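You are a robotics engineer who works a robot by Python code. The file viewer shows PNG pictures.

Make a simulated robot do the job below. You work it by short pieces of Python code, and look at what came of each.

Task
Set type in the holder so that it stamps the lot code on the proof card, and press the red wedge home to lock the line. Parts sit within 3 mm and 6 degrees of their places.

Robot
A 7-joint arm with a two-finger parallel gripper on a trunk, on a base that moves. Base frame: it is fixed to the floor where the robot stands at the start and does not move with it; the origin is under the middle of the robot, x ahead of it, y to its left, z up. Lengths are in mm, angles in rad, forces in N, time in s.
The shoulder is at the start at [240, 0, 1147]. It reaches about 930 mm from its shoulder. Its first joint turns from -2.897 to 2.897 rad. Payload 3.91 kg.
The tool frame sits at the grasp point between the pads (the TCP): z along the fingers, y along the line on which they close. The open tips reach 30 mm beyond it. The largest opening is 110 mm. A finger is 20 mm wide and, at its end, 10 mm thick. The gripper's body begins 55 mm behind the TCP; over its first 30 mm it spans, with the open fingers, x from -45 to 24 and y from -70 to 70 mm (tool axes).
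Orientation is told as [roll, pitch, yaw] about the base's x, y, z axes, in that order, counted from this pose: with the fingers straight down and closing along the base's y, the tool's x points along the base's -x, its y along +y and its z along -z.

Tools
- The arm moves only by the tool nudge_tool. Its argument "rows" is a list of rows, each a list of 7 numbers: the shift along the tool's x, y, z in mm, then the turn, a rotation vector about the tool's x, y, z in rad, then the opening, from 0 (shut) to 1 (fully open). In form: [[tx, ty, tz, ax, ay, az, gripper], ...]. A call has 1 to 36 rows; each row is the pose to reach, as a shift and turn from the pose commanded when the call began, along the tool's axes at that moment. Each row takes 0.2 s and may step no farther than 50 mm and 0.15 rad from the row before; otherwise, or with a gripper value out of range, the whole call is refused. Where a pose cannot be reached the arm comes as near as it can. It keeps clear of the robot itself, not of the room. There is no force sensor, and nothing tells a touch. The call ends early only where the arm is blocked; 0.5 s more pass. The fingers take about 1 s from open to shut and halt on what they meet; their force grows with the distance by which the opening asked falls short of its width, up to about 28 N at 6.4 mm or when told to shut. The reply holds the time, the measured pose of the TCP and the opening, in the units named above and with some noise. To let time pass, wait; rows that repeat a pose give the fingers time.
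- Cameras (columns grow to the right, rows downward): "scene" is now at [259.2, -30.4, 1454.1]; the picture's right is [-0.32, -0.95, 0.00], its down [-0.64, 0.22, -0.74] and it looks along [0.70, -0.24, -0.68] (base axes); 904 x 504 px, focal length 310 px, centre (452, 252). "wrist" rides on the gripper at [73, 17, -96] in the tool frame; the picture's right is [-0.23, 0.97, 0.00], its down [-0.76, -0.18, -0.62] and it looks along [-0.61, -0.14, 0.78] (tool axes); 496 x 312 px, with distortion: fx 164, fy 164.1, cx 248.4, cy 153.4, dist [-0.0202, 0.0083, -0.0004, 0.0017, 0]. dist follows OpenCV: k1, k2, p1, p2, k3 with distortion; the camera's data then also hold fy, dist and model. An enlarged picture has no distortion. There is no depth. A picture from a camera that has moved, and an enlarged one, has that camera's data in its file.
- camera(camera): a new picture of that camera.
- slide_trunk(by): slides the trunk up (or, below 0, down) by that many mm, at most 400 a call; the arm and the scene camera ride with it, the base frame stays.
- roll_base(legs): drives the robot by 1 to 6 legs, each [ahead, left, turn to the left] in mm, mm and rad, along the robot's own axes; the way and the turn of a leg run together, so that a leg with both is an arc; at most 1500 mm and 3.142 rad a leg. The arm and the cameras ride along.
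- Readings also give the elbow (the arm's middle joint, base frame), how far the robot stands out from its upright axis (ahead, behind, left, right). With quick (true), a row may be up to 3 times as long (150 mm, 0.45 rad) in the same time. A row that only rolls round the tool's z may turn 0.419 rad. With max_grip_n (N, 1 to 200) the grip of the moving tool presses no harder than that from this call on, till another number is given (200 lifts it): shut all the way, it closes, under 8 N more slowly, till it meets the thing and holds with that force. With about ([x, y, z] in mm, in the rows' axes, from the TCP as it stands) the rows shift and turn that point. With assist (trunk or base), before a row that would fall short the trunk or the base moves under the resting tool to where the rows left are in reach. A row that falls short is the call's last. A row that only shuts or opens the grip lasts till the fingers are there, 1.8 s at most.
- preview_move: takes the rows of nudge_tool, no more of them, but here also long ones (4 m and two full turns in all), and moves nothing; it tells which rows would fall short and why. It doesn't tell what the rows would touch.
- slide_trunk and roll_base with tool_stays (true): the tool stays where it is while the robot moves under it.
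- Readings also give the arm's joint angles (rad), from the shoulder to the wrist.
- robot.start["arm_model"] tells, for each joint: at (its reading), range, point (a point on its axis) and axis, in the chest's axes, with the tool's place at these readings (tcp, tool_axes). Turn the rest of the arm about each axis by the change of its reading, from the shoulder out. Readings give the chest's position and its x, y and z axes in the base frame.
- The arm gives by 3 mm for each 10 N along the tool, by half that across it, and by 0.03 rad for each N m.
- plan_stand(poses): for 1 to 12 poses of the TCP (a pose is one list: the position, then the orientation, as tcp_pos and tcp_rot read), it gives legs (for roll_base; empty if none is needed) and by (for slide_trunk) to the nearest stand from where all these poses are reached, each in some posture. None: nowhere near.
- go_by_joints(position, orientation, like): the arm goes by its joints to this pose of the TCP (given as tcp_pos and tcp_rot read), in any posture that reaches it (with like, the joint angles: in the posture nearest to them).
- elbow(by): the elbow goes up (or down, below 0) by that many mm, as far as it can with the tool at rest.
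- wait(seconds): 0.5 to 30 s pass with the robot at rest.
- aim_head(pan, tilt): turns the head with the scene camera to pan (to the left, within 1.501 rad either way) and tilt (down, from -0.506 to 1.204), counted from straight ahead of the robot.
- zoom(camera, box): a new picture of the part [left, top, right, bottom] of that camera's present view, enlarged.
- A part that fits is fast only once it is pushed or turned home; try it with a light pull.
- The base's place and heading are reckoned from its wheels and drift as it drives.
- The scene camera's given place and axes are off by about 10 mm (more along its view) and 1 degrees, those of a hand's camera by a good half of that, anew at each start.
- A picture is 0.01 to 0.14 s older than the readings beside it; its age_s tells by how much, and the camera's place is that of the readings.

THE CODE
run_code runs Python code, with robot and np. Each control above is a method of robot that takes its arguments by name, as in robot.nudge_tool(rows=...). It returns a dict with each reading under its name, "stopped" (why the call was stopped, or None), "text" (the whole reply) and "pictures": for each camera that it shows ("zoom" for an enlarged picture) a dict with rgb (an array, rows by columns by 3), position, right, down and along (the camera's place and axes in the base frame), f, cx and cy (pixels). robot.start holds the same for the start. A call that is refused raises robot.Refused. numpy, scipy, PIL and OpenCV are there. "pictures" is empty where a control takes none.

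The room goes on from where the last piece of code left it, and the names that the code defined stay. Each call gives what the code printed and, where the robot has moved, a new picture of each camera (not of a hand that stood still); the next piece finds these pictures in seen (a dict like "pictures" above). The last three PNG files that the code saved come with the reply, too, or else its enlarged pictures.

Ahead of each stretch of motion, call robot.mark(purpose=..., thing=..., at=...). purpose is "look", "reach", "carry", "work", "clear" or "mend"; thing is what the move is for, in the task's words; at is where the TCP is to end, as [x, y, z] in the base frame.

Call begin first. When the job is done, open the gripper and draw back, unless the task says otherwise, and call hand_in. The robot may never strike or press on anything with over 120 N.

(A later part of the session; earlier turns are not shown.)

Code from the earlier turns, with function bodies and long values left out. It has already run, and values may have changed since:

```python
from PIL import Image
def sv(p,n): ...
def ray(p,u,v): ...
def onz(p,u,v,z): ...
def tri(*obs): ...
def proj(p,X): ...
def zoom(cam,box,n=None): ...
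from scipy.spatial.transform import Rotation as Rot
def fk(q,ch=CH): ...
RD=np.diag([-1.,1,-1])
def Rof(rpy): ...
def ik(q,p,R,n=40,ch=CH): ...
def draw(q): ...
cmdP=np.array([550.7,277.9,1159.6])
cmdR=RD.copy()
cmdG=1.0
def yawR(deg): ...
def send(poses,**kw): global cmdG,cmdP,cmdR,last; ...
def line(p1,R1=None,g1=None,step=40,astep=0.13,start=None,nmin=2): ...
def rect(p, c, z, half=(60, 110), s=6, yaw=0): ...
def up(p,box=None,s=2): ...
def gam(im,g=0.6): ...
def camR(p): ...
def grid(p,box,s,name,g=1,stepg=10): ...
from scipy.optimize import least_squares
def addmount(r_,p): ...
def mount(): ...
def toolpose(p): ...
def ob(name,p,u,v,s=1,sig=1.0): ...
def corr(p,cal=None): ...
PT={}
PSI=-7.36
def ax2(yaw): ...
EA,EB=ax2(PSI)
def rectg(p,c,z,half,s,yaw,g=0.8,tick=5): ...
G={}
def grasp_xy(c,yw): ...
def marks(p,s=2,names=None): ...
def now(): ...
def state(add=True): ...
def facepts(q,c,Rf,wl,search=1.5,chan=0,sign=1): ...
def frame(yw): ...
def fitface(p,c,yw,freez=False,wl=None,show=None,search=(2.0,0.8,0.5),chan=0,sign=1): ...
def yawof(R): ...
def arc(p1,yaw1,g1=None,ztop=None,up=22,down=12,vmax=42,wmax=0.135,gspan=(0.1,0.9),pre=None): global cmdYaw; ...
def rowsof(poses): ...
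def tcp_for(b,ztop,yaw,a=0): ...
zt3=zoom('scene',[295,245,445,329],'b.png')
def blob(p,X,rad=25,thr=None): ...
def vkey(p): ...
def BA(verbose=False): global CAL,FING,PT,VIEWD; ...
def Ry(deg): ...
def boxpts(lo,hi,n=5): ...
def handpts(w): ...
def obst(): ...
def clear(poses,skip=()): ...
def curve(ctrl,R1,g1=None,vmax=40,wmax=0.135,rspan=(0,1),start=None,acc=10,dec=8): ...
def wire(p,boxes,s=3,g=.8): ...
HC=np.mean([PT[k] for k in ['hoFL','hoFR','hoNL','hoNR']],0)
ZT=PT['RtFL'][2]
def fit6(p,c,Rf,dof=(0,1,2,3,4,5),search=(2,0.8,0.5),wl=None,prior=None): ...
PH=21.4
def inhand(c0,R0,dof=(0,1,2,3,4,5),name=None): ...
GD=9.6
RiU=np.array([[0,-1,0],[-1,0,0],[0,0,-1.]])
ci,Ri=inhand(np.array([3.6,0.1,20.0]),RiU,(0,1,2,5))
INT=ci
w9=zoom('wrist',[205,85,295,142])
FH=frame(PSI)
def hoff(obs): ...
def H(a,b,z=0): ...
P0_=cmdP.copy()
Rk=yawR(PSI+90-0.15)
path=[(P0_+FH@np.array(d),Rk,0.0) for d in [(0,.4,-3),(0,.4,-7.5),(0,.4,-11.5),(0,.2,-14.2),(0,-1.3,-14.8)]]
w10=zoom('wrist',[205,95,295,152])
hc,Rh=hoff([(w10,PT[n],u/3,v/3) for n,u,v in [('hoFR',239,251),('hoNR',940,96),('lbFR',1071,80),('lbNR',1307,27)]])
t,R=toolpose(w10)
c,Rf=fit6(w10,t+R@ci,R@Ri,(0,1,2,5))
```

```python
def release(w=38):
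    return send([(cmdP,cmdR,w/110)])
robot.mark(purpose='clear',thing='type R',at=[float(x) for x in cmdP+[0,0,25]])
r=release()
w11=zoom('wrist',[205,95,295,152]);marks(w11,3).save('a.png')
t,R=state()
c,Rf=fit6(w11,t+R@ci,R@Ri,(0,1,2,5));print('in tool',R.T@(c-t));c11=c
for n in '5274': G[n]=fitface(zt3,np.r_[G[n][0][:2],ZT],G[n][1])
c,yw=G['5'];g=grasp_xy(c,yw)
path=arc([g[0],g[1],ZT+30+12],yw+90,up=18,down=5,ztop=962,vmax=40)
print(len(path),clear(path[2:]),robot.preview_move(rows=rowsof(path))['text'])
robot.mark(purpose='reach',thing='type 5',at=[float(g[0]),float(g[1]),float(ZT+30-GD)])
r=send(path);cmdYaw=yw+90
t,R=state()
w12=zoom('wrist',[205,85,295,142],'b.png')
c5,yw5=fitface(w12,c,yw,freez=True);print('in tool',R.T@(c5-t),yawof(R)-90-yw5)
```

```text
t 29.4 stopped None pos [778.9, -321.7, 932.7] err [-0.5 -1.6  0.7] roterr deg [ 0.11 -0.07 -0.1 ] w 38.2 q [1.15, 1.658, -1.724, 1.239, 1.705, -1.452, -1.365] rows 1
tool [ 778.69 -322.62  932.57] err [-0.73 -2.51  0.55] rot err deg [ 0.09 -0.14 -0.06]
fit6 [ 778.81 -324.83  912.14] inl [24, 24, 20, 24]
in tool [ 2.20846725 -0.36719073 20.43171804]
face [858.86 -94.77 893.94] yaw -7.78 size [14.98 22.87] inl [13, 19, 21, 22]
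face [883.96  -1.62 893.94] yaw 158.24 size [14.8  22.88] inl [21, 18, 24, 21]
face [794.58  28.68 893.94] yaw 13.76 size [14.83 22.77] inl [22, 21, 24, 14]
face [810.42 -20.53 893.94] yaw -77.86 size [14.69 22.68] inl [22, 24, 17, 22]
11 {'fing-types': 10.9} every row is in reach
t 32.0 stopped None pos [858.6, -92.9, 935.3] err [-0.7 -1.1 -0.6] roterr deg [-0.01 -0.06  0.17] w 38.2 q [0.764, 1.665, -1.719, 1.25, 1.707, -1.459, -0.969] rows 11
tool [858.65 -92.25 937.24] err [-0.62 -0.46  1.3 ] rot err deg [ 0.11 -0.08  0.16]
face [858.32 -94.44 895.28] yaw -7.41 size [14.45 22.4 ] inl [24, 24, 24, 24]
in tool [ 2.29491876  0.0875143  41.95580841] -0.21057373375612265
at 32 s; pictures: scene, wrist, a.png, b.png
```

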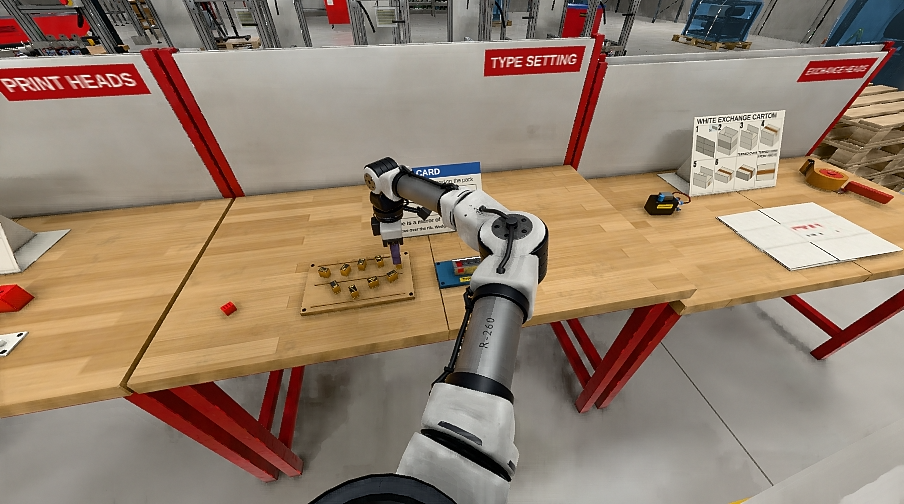

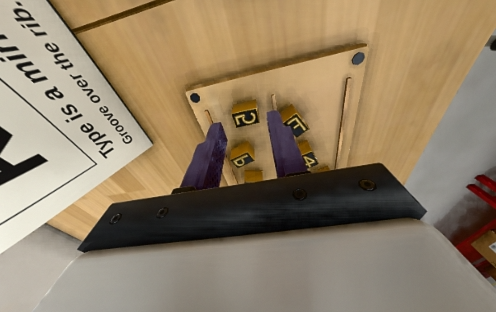

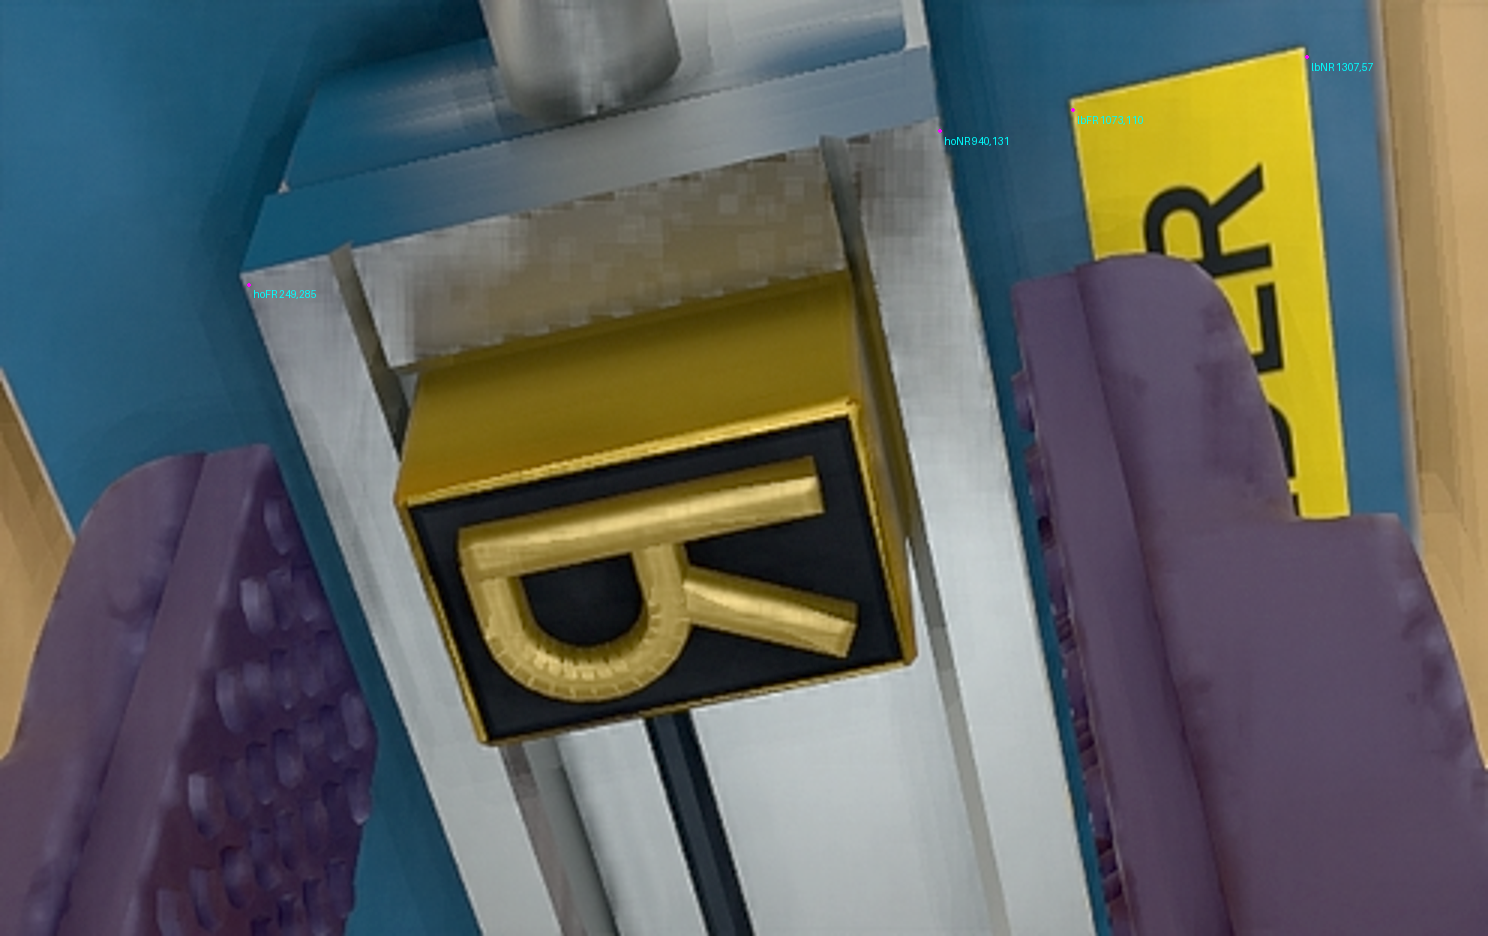

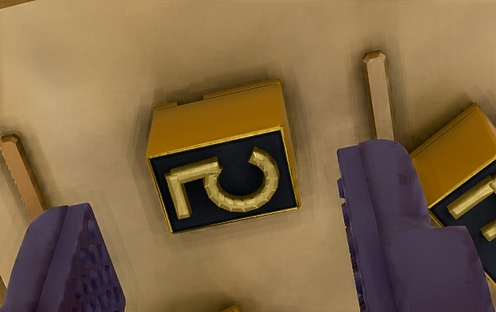

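```python
hc,Rh=hoff([(w11,PT[n],u/3,v/3) for n,u,v in [('hoFR',241,274),('hoNR',937,118),('lbFR',1070,101),('lbNR',1304,47)]]);print('R in holder',Rh.T@(c11-hc))
def descend(p,c,yw,side=1,gw=32,depth=9.7,off=3.3):
    global cmdYaw
    t,R=toolpose(p)
    want=np.r_[c[:2]+off*ax2(yw)[1][:2],c[2]+30-depth]
    dy=((yw+90*side-yawof(R))+180)%360-180
    cmdYaw+=dy
    pth=line(cmdP+(want-t)+[0,0,-0.3],yawR(cmdYaw),step=12)
    return send([(a,b,gw/110) for a,b,_ in pth])
r=descend(w12,c5,yw5)
ci,Ri=inhand(np.array([3.3,0,20.3]),RiU,(0,1,2,5),'a.png')
```

```text
holder shift [ 0.02 -0.74  0.2 ] yaw -0.01 res [ 0.2 -0.1 -0.4  0.5  0.1 -0.4  0.2 -0.1]
R in holder [ -0.35107234 -40.82668173  11.76261963]
t 33.2 stopped None pos [859.4, -92.0, 915.4] err [ 0.  -1.3  1.4] roterr deg [-0.01 -0.06 -0.04] w 31.9 q [0.759, 1.646, -1.751, 1.246, 1.698, -1.424, -0.967] rows 3
fit6 [858.93 -95.27 893.25] inl [24, 24, 24, 24]
  in tool [ 3.55 -0.21 20.89] turn since [ 0.  -0.  -0.2]
at 33 s; pictures: scene, wrist, a.png
```

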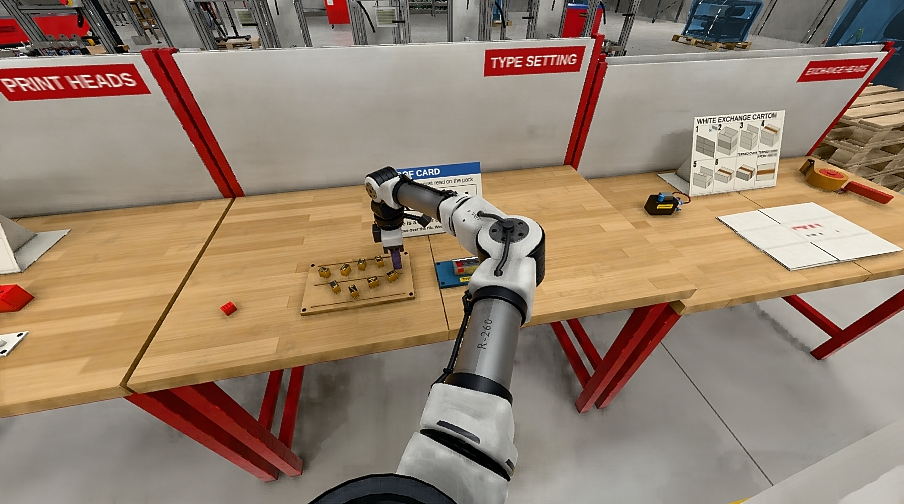

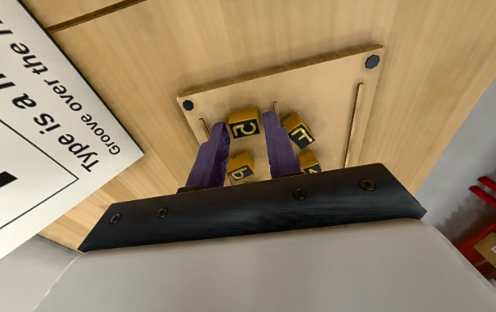

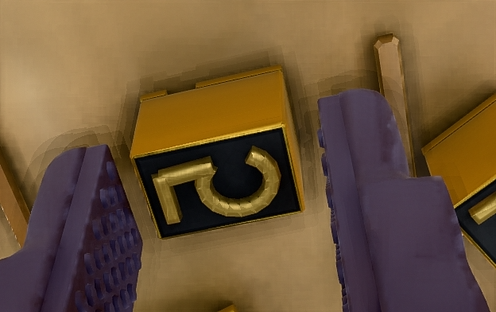

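```python
def carry(name,b,yaw,Ri0,gap=3.2,vmax=28,wmax=0.11):
    global INT,ci,Ri,cmdYaw
    r=send([(cmdP,cmdR,0.0)])
    ci,Ri=inhand(ci,Ri0,(0,1,2,5));INT=ci
    p1=tcp_for(b+gap,HC[2]+PH+5,yaw)
    path=arc(p1,yaw,up=25,down=8,ztop=p1[2]+16,vmax=vmax,wmax=wmax)
    pv=robot.preview_move(rows=rowsof(path))['text'];print(len(path),p1,pv)
    assert pv=='every row is in reach'
    robot.mark(purpose='carry',thing='type '+name,at=[float(x) for x in tcp_for(b,HC[2]+11.9,yaw)])
    r=send(path);cmdYaw=yaw
    return state()
t,R=carry('5',-24.9,PSI+90,RiU)
w13=zoom('wrist',[205,75,305,142]);marks(w13,3).save('a.png')
```

```text
t 34.0 stopped None pos [859.5, -92.0, 915.5] err [ 0.1 -1.3  1.5] roterr deg [-0.01 -0.06 -0.04] w 22.9 q [0.759, 1.646, -1.751, 1.246, 1.698, -1.424, -0.967] rows 1
fit6 [858.9  -95.32 893.18] inl [24, 12, 24, 24]
  in tool [ 3.5  -0.16 20.96] turn since [ 0.  -0.  -0.1]
12 [ 781.88785206 -301.67214364  947.53587772] every row is in reach
t 36.8 stopped None pos [781.6, -304.2, 949.4] err [-0.3 -2.5  1.9] roterr deg [-0.01 -0.06 -0.25] w 22.9 q [1.143, 1.676, -1.698, 1.274, 1.709, -1.478, -1.319] rows 12
tool [ 781.21 -303.54  949.57] err [-0.68 -1.87  2.03] rot err deg [ 0.06 -0.07 -0.21]
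at 37 s; pictures: scene, wrist, a.png
```

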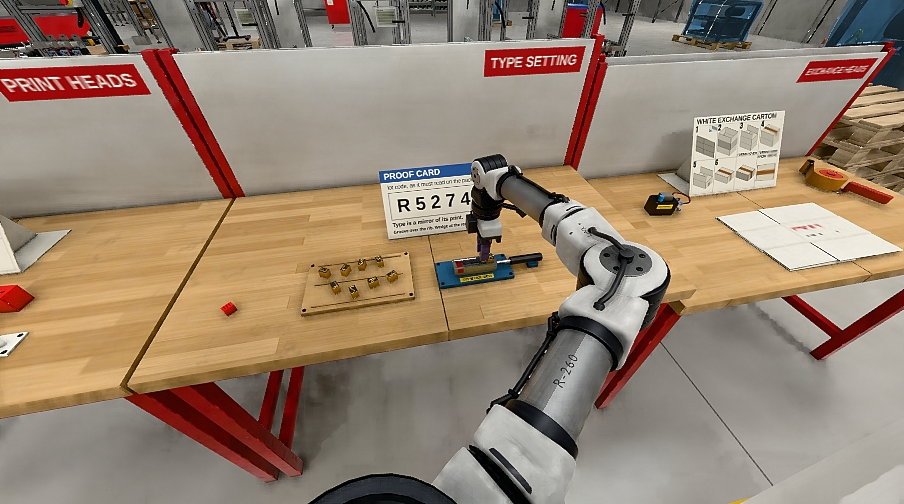

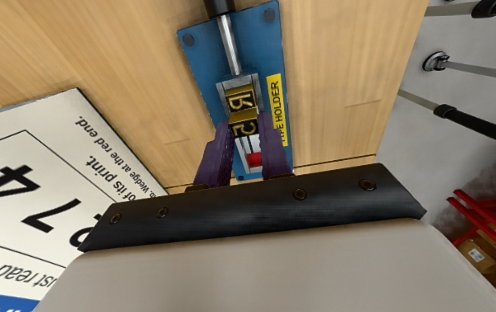

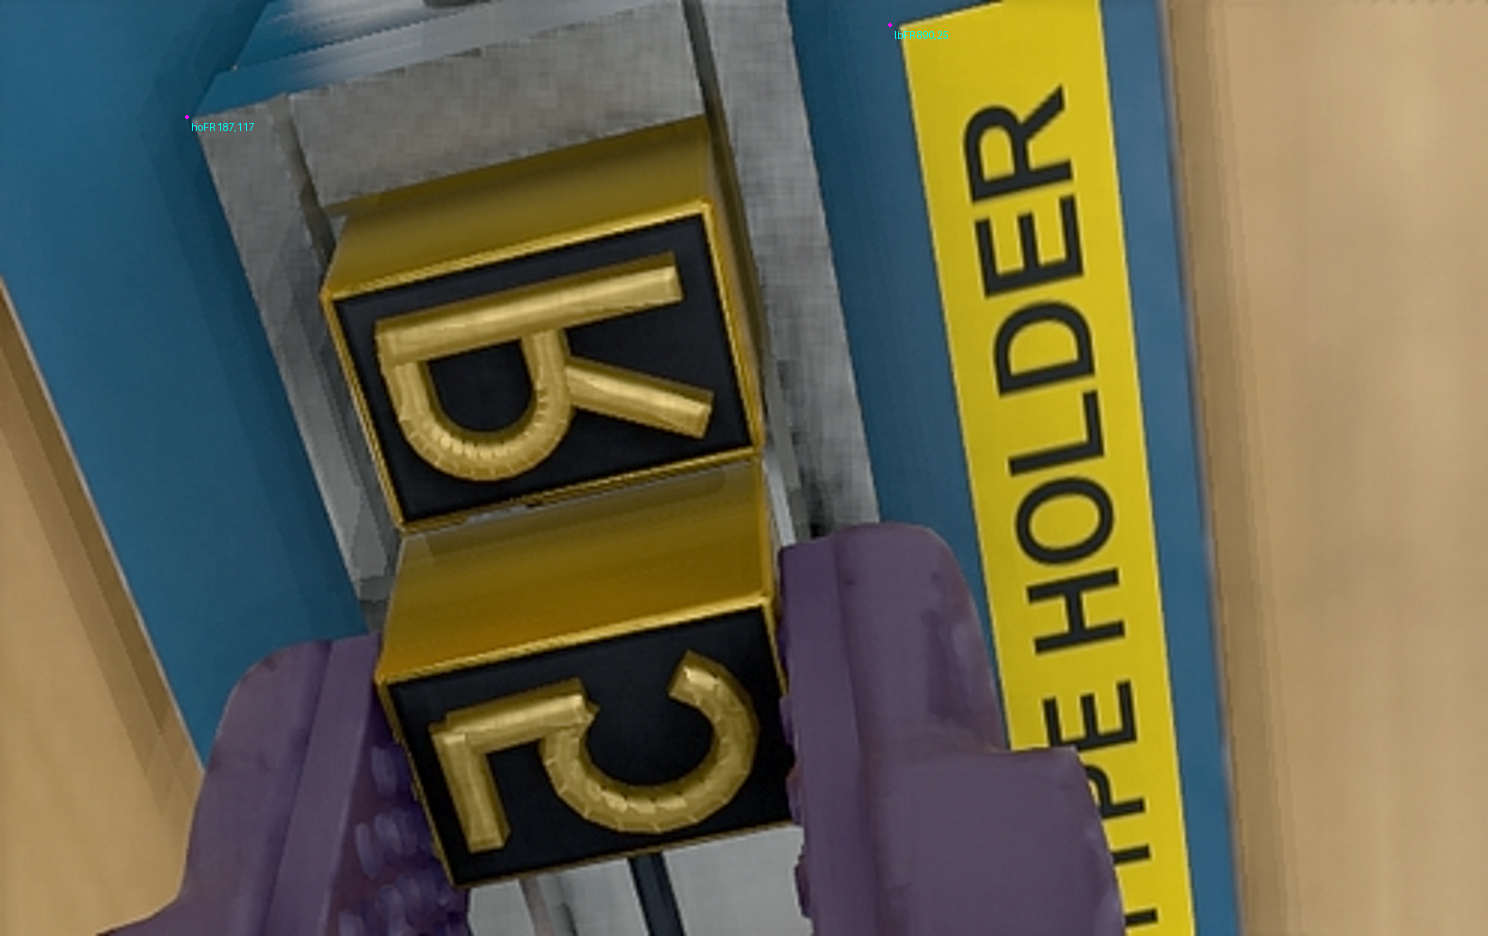

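```python
def rel(p,ref_b,show=None):
    t,R=toolpose(p)
    cr,Rr=fit6(p,H(-0.3,ref_b,11.9),FH,(0,1,2,5),search=(2.5,1,.5))
    c,Rf=fit6(p,t+R@ci,R@Ri,(0,1,2,5))
    d=FH.T@(c-cr);print('ref',(FH.T@(cr-HC)).round(2),'yaw %.2f'%(yawof(Rr@RD)-PSI),'| held - ref',d.round(2),'yaw %.2f'%(yawof(Rf@RD)-PSI),'in tool',(R.T@(c-t)).round(2))
    if show: wire(p,[(c,Rf,[-11.9,-7.9,-PH],[11.9,7.9,0]),(cr,Rr,[-11.9,-7.9,-11.9],[11.9,7.9,0])],2).save(show)
    return d,yawof(Rf@RD)-PSI
d,dy=rel(w13,-40.85,'a.png')
```

```text
fit6 [ 778.17 -324.01  912.79] inl [24, 24, 24, 24]
fit6 [ 780.93 -306.91  928.57] inl [24, 13, 21, 24]
ref [ -0.99 -40.82  12.62] yaw 0.00 | held - ref [ 0.55 17.31 15.78] yaw -0.08 in tool [ 3.4  -0.15 20.99]
at 37 s; pictures: a.png
```

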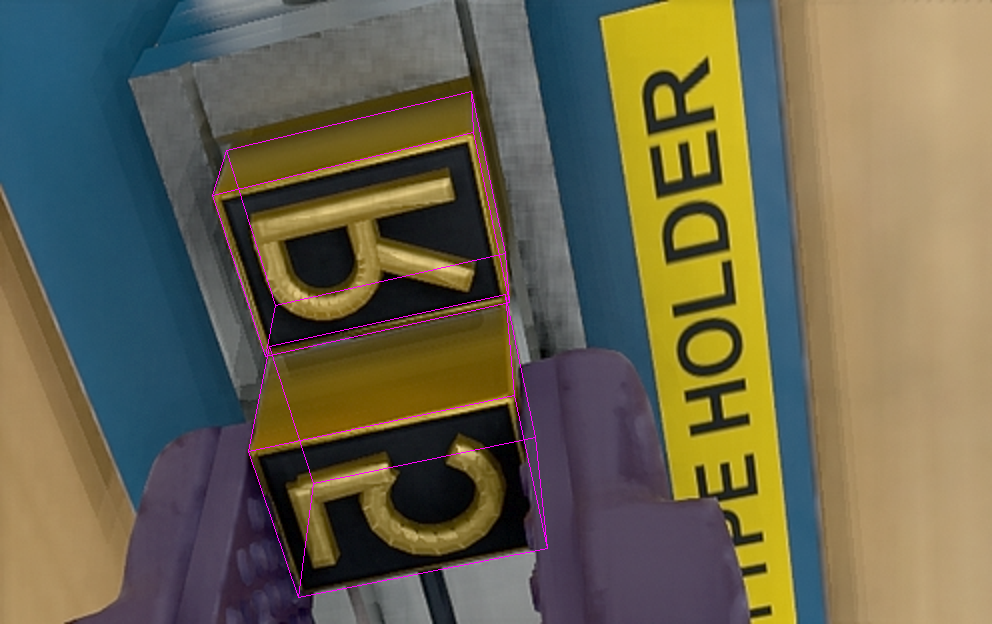

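```python
PITCH=15.9
def seat(d,dy,aref=-0.3,push=0.6):
    global cmdYaw
    P0_=cmdP.copy();cmdYaw-=dy*0.8;Rk=yawR(cmdYaw)
    da=-(d[0]+aref);gap=d[1]-PITCH;dz=d[2]+0.3;b0=min(0,1.5-gap) if gap>1.5 else (1.2-gap if gap<1.2 else 0)
    n=int(np.ceil((dz-2.5)/4.5))
    pts=[(da,b0,-(dz-2.5)*k/n) for k in range(1,n+1)]+[(da,b0*.6-gap*.4,-(dz-0.5)),(da,-gap-push,-dz)]
    return send([(P0_+FH@np.array(x),Rk,0.0) for x in pts])
r=seat(d,dy)
w14=zoom('wrist',[205,85,305,148]);d,dy=rel(w14,-40.85,'a.png')
```

```text
t 38.1 stopped None pos [781.7, -303.2, 934.6] err [0.3 0.4 3.1] roterr deg [-0.01 -0.11 -0.31] w 22.9 q [1.141, 1.663, -1.724, 1.278, 1.705, -1.449, -1.318] rows 6
fit6 [ 777.46 -324.65  912.78] inl [24, 24, 24, 24]
fit6 [ 779.7  -307.1   912.84] inl [24, 13, 24, 24]
ref [ -1.61 -41.55  12.61] yaw -0.01 | held - ref [-0.03 17.7   0.06] yaw -0.07 in tool [ 3.53 -0.1  20.8 ]
at 38 s; pictures: scene, wrist, a.png
```

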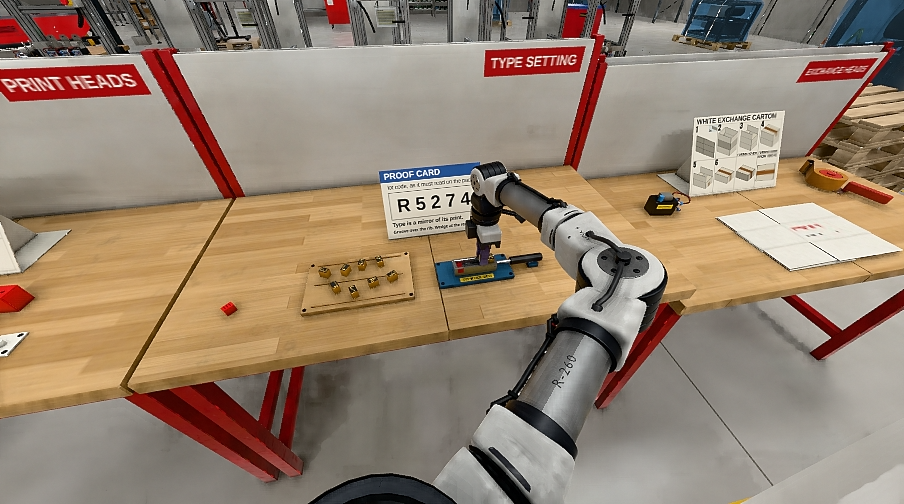

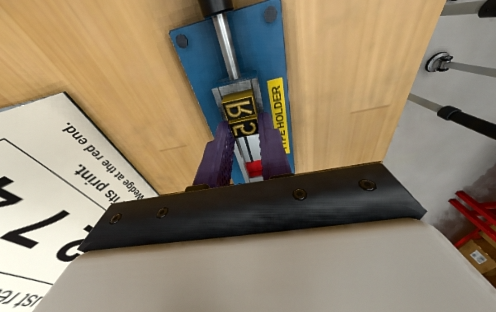

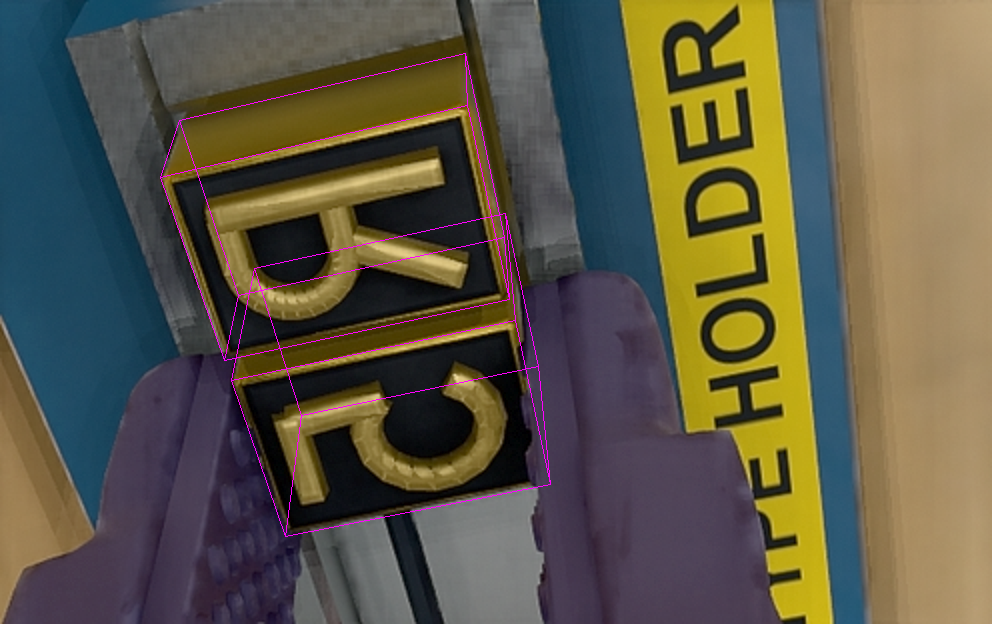

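```python
r=send([(cmdP+FH@np.array([0,-1.6,0.4]),cmdR,0.0),(cmdP+FH@np.array([0,-2.6,0.4]),cmdR,0.0)])
w14=zoom('wrist',[205,85,305,148]);d,dy=rel(w14,-40.85,'a.png')
```

```text
t 38.8 stopped None pos [780.0, -304.4, 933.0] err [-1.1  1.8  1.1] roterr deg [ 0.09 -0.19 -0.31] w 22.9 q [1.143, 1.662, -1.723, 1.274, 1.707, -1.449, -1.325] rows 2
fit6 [ 778.32 -323.83  912.66] inl [24, 24, 24, 24]
fit6 [ 780.39 -307.86  912.48] inl [24, 12, 19, 24]
ref [ -0.86 -40.63  12.49] yaw 0.00 | held - ref [ 0.01 16.1  -0.18] yaw -0.04 in tool [ 3.37 -0.16 21.12]
at 39 s; pictures: scene, wrist, a.png
```

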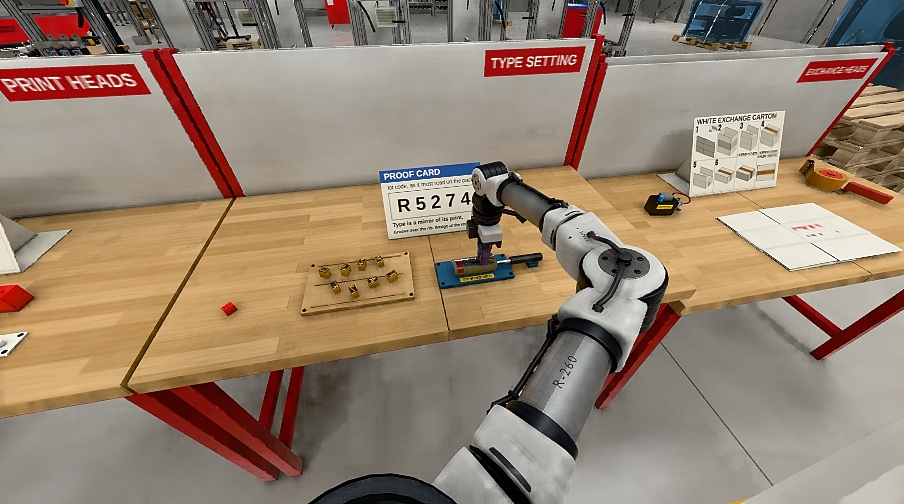

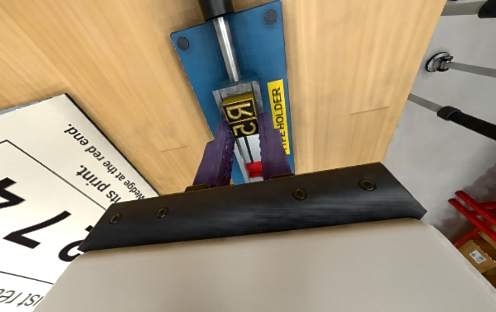

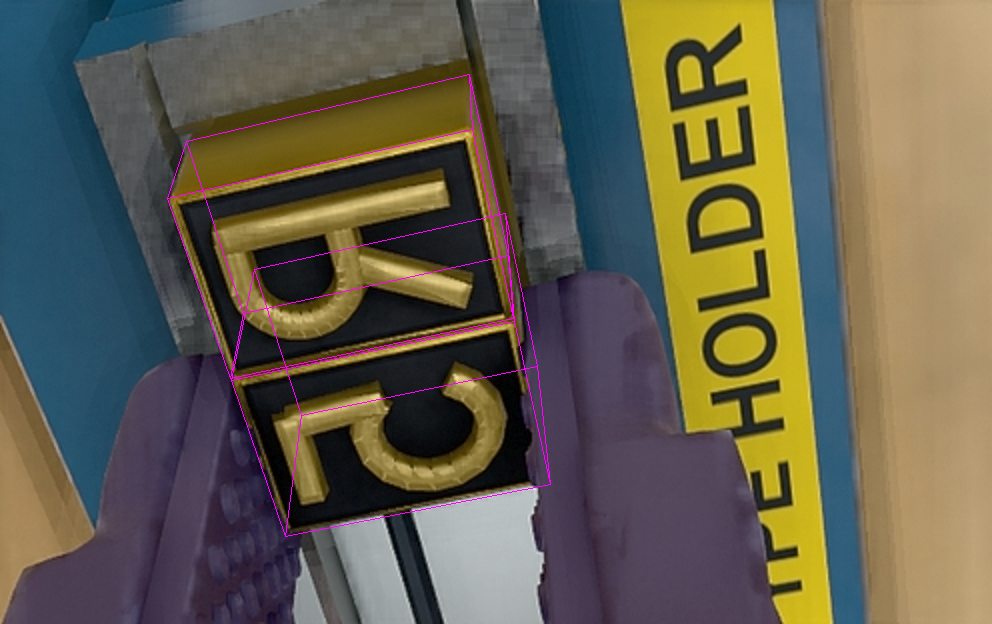

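```python
def goto_piece(prev,n,side,gw=36,ztop=962):
    global cmdYaw
    robot.mark(purpose='clear',thing='type '+prev,at=[float(x) for x in cmdP+[0,0,20]])
    release(gw)
    pr=zoom('wrist',[200,80,310,160],'a.png')
    c,yw=G[n];g=grasp_xy(c,yw);hy=yw+90*side
    path=arc([g[0],g[1],ZT+30+12],hy,up=16,down=5,ztop=ztop,vmax=40)
    pv=robot.preview_move(rows=rowsof(path))['text'];print(len(path),clear(path[2:]),pv)
    assert pv=='every row is in reach'
    robot.mark(purpose='reach',thing='type '+n,at=[float(g[0]),float(g[1]),float(ZT+30-GD)])
    send(path);cmdYaw=hy
    t,R=state()
    p=zoom('wrist',[205,85,295,142],'b.png')
    c2,yw2=fitface(p,c,yw,freez=True);print('in tool',R.T@(c2-t),yawof(R)-90*side-yw2)
    return pr,p,c2,yw2
pr5,w15,c2,yw2=goto_piece('5','2',-1)
```

```text
t 39.6 stopped None pos [779.7, -307.2, 933.1] err [-1.4 -1.   1.2] roterr deg [-0.24 -0.08 -0.26] w 36.2 q [1.143, 1.662, -1.726, 1.272, 1.7, -1.45, -1.325] rows 1
12 {'fing-types': 10.9} every row is in reach
t 42.4 stopped None pos [883.0, -5.2, 936.3] err [ 0.2 -0.8  0.4] roterr deg [-0.21 -0.22  0.12] w 36.2 q [0.572, 1.669, -1.738, 1.15, 1.724, -1.461, -0.632] rows 12
tool [881.74  -5.33 936.83] err [-1.1  -0.92  0.89] rot err deg [-0.28 -0.13  0.14]
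face [882.27  -1.62 893.51] yaw 159.01 size [14.45 22.4 ] inl [24, 24, 24, 24]
in tool [-3.79670479  1.05180667 43.30491152] -0.6348723963646421
at 42 s; pictures: scene, wrist, a.png, b.png
```

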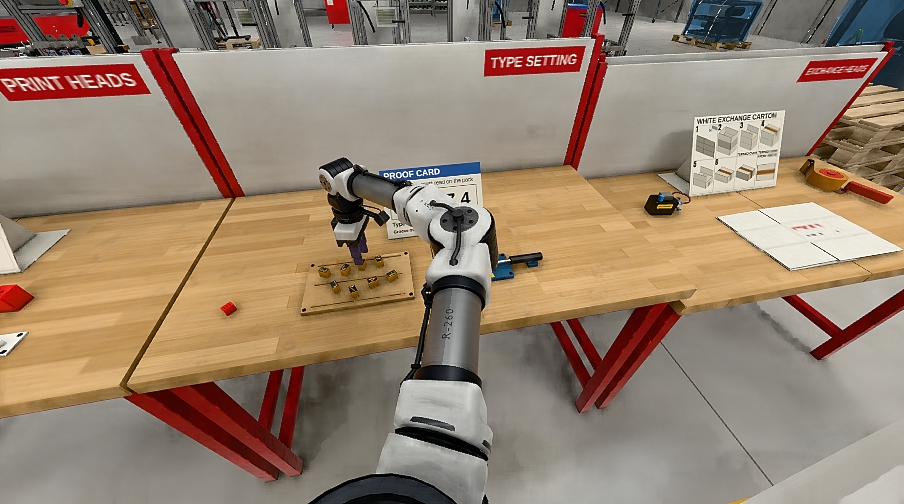

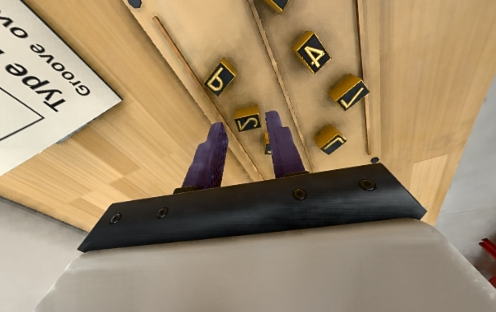

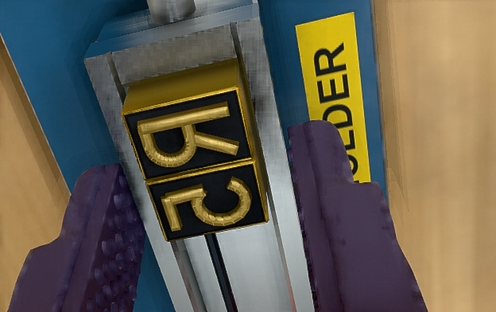

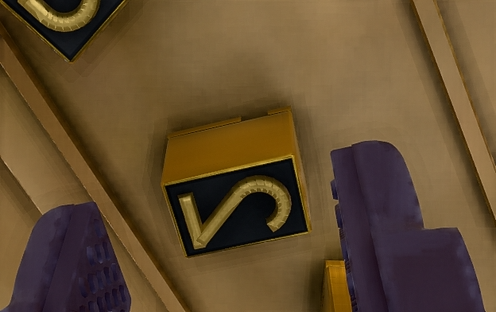

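```python
a,_=fit6(pr5,H(-0.3,-40.85,11.9),FH,(0,1,2,5),search=(2.5,1,.5));b,_=fit6(pr5,H(-0.3,-24.85,11.9),FH,(0,1,2,5),search=(2.5,1,.5));print(FH.T@(b-a))
RiA=np.array([[0,1,0],[1,0,0],[0,0,-1.]])
r=descend(w15,c2,yw2,side=-1,gw=36,depth=9.9)
ci,Ri=inhand(np.array([-3.3,0,20.3]),RiA,(0,1,2,5),'a.png')
```

```text
fit6 [ 777.47 -324.29  911.76] inl [24, 24, 24, 24]
fit6 [ 779.54 -308.32  911.73] inl [24, 24, 19, 24]
[ 0.0098287  16.10380858 -0.02436353]
t 43.5 stopped None pos [882.6, -3.3, 913.4] err [0.4 0.5 1. ] roterr deg [-0.24 -0.15 -0.  ] w 36.2 q [0.567, 1.632, -1.749, 1.145, 1.695, -1.436, -0.637] rows 3
fit6 [883.81  -0.63 893.51] inl [24, 24, 24, 24]
  in tool [-2.09  0.24 19.19] turn since [-0.  0.  0.]
at 43 s; pictures: scene, wrist, a.png
```

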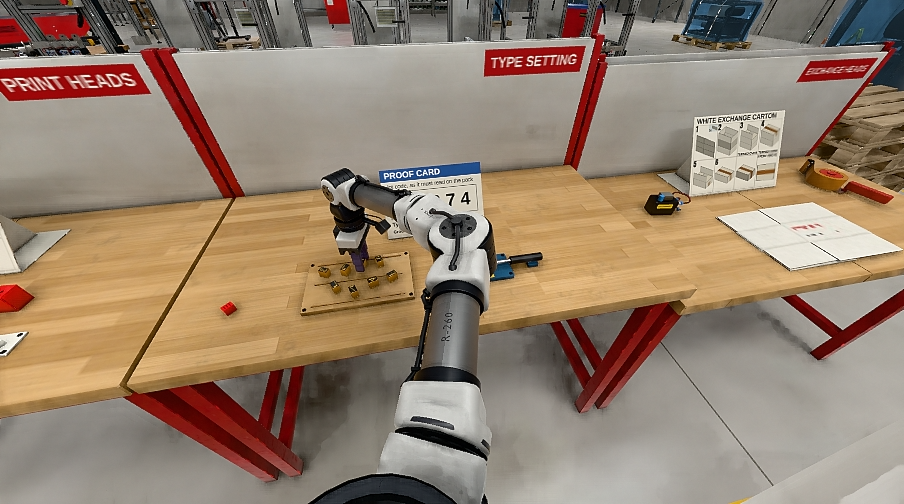

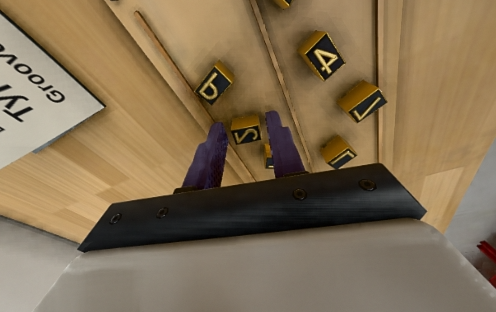

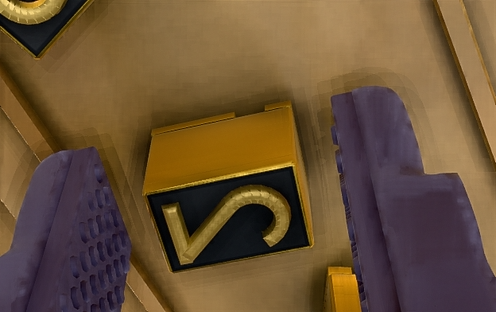

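```python
def carry(name,b,yaw,Ri0,gap=3.5,vmax=28,wmax=0.12,pre=None):
    global INT,ci,Ri,cmdYaw
    r=send([(cmdP,cmdR,0.0)] if pre is None else [(cmdP+cmdR@pre,cmdR,cmdG),(cmdP+cmdR@pre,cmdR,0.0)])
    ci,Ri=inhand(ci-(0 if pre is None else np.array(pre)),Ri0,(0,1,2,5));INT=ci
    p1=tcp_for(b+gap,HC[2]+PH+5,yaw)
    path=arc(p1,yaw,up=25,down=12,ztop=p1[2]+18,vmax=vmax,wmax=wmax)
    pv=robot.preview_move(rows=rowsof(path))['text'];print(len(path),p1,pv)
    assert pv=='every row is in reach'
    robot.mark(purpose='carry',thing='type '+name,at=[float(x) for x in tcp_for(b,HC[2]+11.9,yaw)])
    r=send(path);cmdYaw=yaw
    return state()
# how low is the piece while it still turns?
p1=tcp_for(-8.8+3.5,HC[2]+PH+5,PSI-90);INT=ci;p1=tcp_for(-8.8+3.5,HC[2]+PH+5,PSI-90)
for p,Rk,g in arc(p1,PSI-90,up=25,down=12,ztop=p1[2]+18,vmax=28,wmax=0.12): print((FH.T@(p+Rk@ci-HC)-[0,0,PH]).round(1),round(yawof(Rk),1),end=' | ')
```

```text
[ 61.4 292.2 -14.9] 68.9 | [ 60.8 289.2   8.5] 68.0 | [ 57.2 270.8  20.6] 61.6 | [ 54.2 255.2  22.8] 54.8 | [ 51.6 241.6  23. ] 48.1 | [ 49.2 229.1  23. ] 41.3 | [ 47.  217.4  23. ] 34.6 | [ 44.9 206.3  23. ] 27.8 | [ 42.9 195.7  23. ] 21.0 | [ 40.9 185.3  23. ] 14.3 | [ 38.9 175.2  23. ] 7.5 | [ 36.9 165.3  23. ] 0.8 | [ 35.  155.4  23. ] -6.0 | [ 33.  145.6  23. ] -12.7 | [ 31.  135.8  23. ] -19.5 | [ 29. 126.  23.] -26.3 | [ 26.9 116.1  23. ] -33.0 | [ 24.7 106.   23. ] -39.8 | [22.5 95.8 23. ] -46.5 | [20.2 85.3 23. ] -53.3 | [17.8 74.4 23. ] -60.1 | [15.2 63.  23. ] -66.8 | [12.5 51.  23. ] -73.6 | [ 9.6 37.9 23. ] -80.3 | [ 6.3 23.3 22.8] -87.1 | [ 2.5  5.9 21.5] -93.8 | [-0.  -5.3 13.6] -97.4 | [-0.  -5.3  5. ] -97.4 |
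at 43 s; pictures: none, as the robot has not moved
```

```python
t,R=carry('2',-8.8,PSI-90,RiA,pre=[1.2,0,-0.4])
w16=zoom('wrist',[195,70,315,190]);w16b=zoom('wrist',[205,105,305,168]);marks(w16,2).save('a.png');marks(w16b,3).save('b.png')
```

```text
t 44.3 stopped None pos [883.1, -4.6, 913.5] err [1.3 0.3 0.7] roterr deg [-0.24 -0.15 -0.  ] w 23.2 q [0.569, 1.632, -1.749, 1.148, 1.695, -1.436, -0.637] rows 2
fit6 [883.97  -1.69 893.18] inl [5, 24, 24, 24]
  in tool [-2.76 -0.04 18.9 ] turn since [ 0.  -0.  -0.1]
28 [ 784.0954552  -286.16770141  945.47562024] every row is in reach
t 50.4 stopped None pos [783.7, -286.8, 945.9] err [-0.4 -0.6  0.4] roterr deg [ 0.06  0.05 -0.04] w 23.2 q [1.098, 1.813, -1.895, 1.304, 1.901, -1.333, 1.826] rows 28
tool [ 783.81 -286.78  946.14] err [-0.28 -0.61  0.66] rot err deg [ 0.05 -0.04 -0.04]
at 50 s; pictures: scene, wrist, a.png, b.png
```

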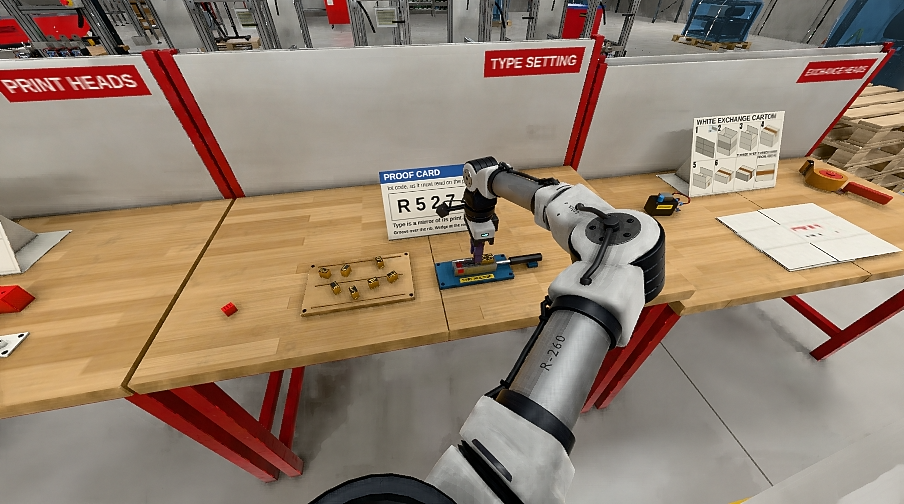

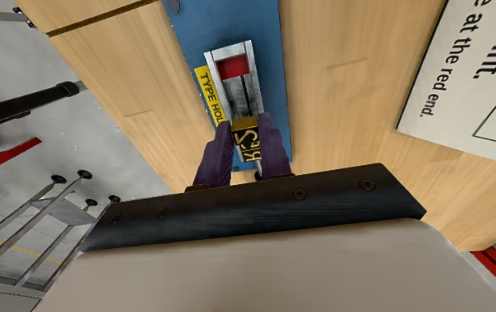

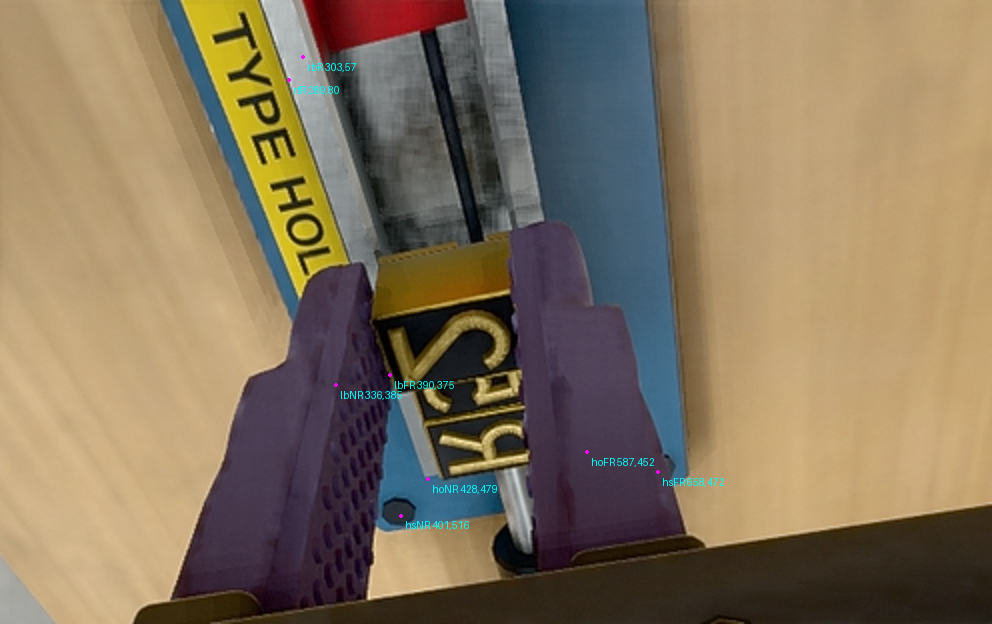

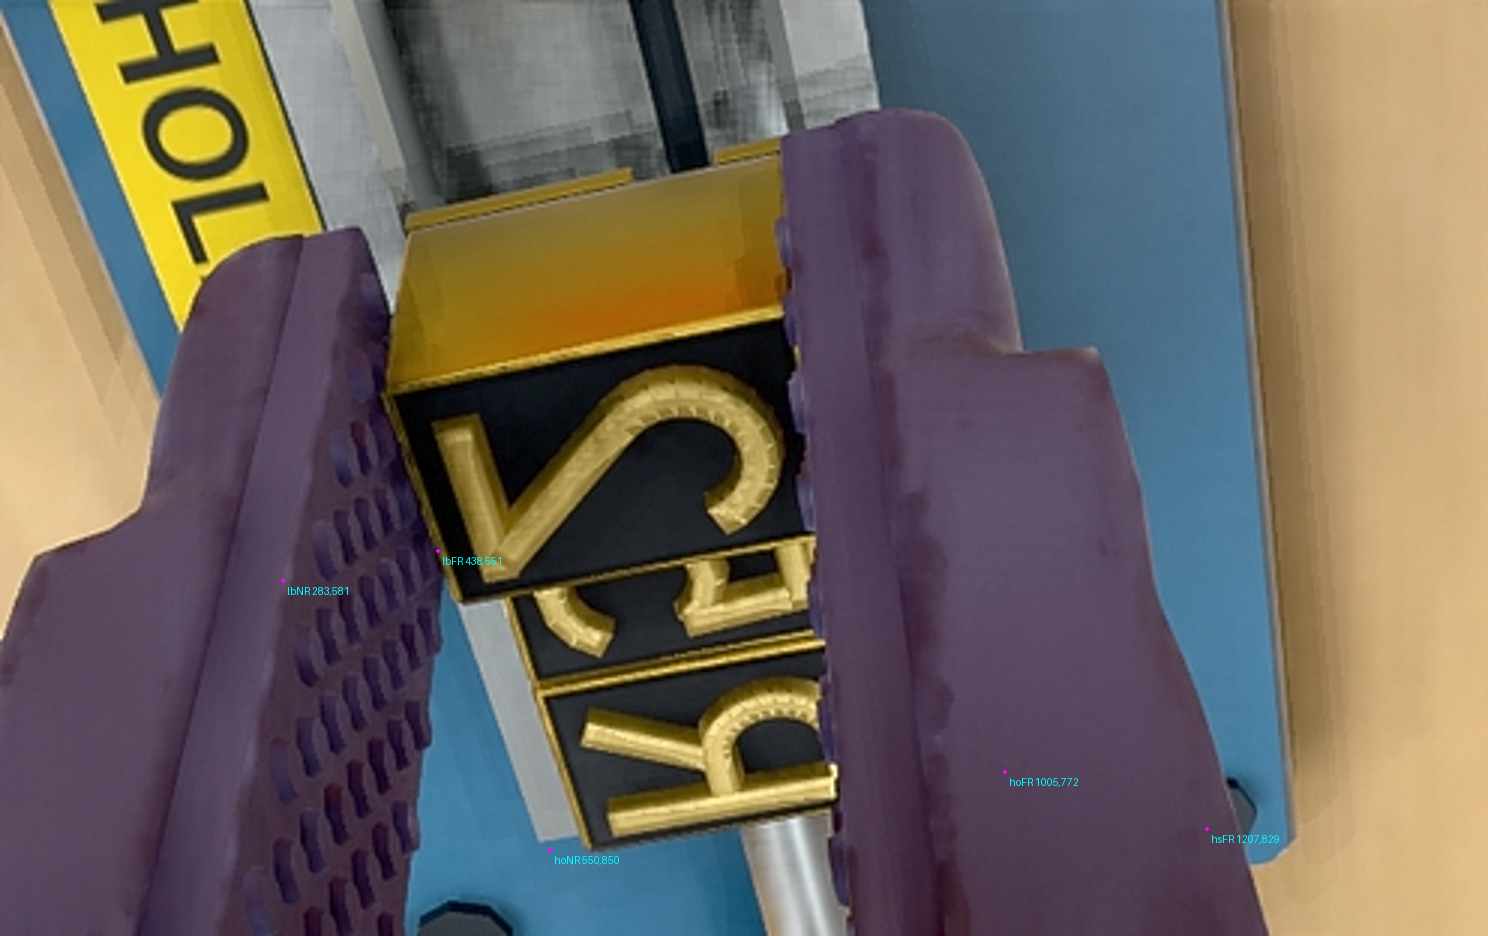

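```python
w16c=zoom('wrist',[185,32,275,89]);marks(w16c,3).save('a.png')
t,R=toolpose(w16b)
c,Rf=fit6(w16b,t+R@np.array([-2.9,0,19.3]),R@Ri,(0,1,5));print(R.T@(c-t))
```

```text
fit6 [ 783.33 -289.73  926.83] inl [6, 24, 24, 21]
[-3.00153897 -0.1082134  19.29985445]
at 50 s; pictures: a.png
```

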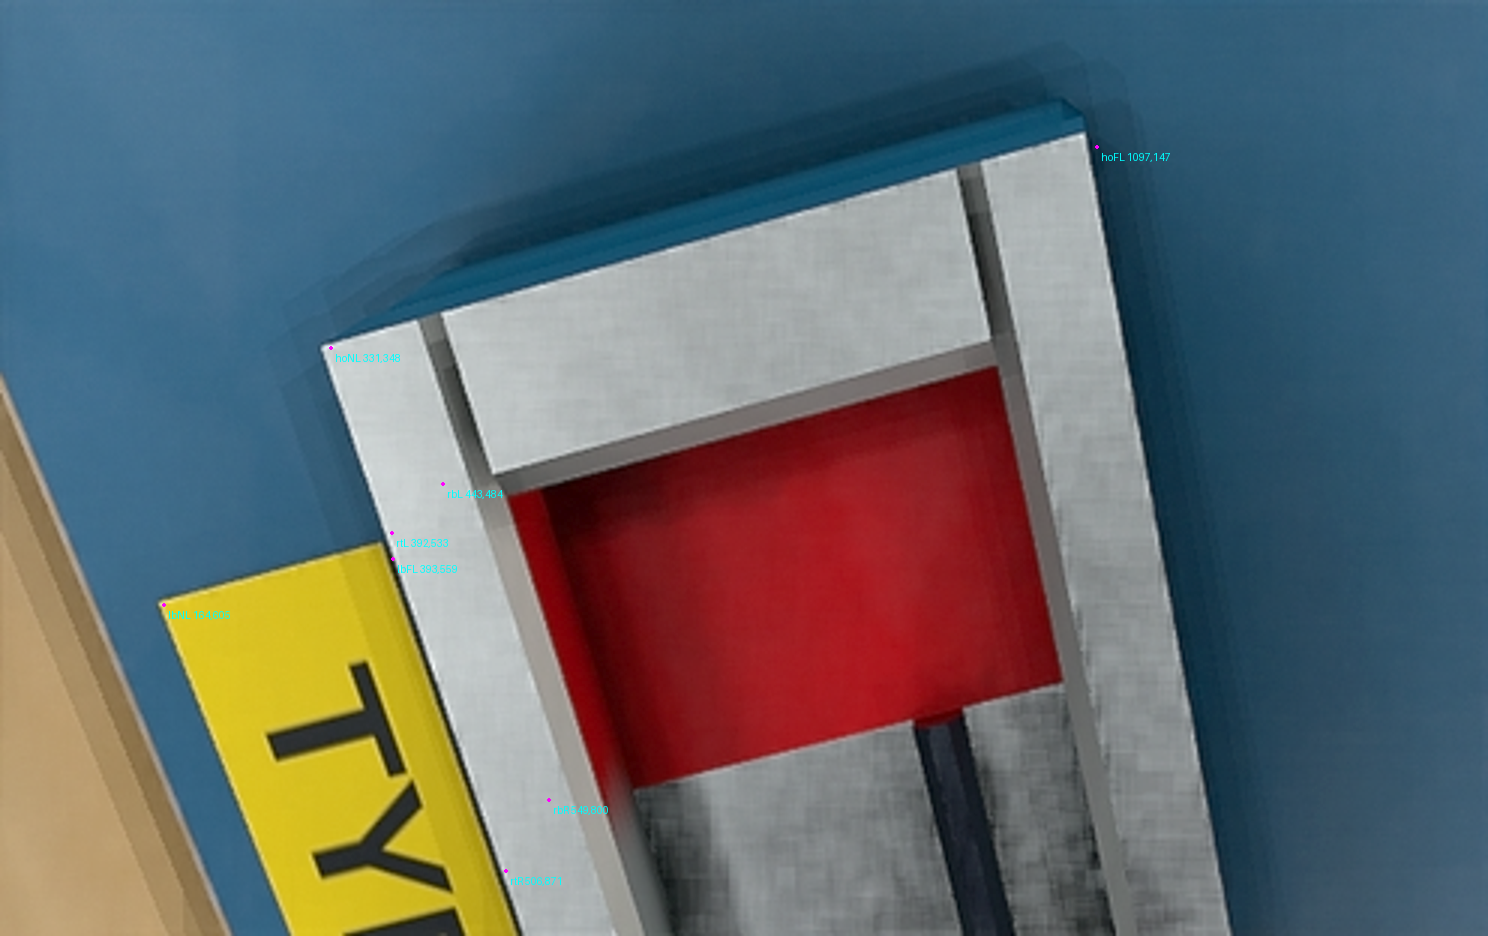

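```python
HP=dict(hoFL=H(18.25,57),hoNL=H(-18.25,57),hoFR=H(18.25,-57),hoNR=H(-18.25,-57),lbNL=H(-40,45.1,-27.66),lbFL=H(-26,45.1,-27.66),lbNR=H(-40,-45.1,-27.66),lbFR=H(-26,-45.1,-27.66))
hc,Rh=hoff([(w16c,HP['hoNL'],321/3,346/3),(w16c,HP['hoFL'],1085/3,132/3),(w16c,HP['lbNL'],159/3,601/3),(w16b,HP['hoNR'],539/3,842/3)])
ph=Rh.T@(c-hc);dy=np.degrees(Rot.from_matrix(Rh.T@Rf).as_rotvec());print(ph,dy)
wire(w16b,[(c,Rf,[-11.9,-7.9,-PH],[11.9,7.9,0]),(hc+Rh@np.array([-.3,-40.85,11.85]),Rh,[-11.2,-7.2,0],[11.2,7.2,0]),(hc,Rh,[-13.5,-50,0],[13.5,50,0])]).save('a.png')
Image.fromarray(np.hstack([rectg(w16c,hc+42*EB,hc[2]+z,(20,20),16,PSI) for z in (0,-10)])).save('b.png')
```

```text
holder shift [-0.48  0.46 -0.49] yaw -0.06 res [ 0.9 -0.7 -1.1  0.2 -0.3  0.2  0.7  0.6]
[ 0.2765215  -6.55953866 27.15455661] [ 0.05123558 -0.02860517  0.11621777]
at 50 s; pictures: a.png, b.png
```

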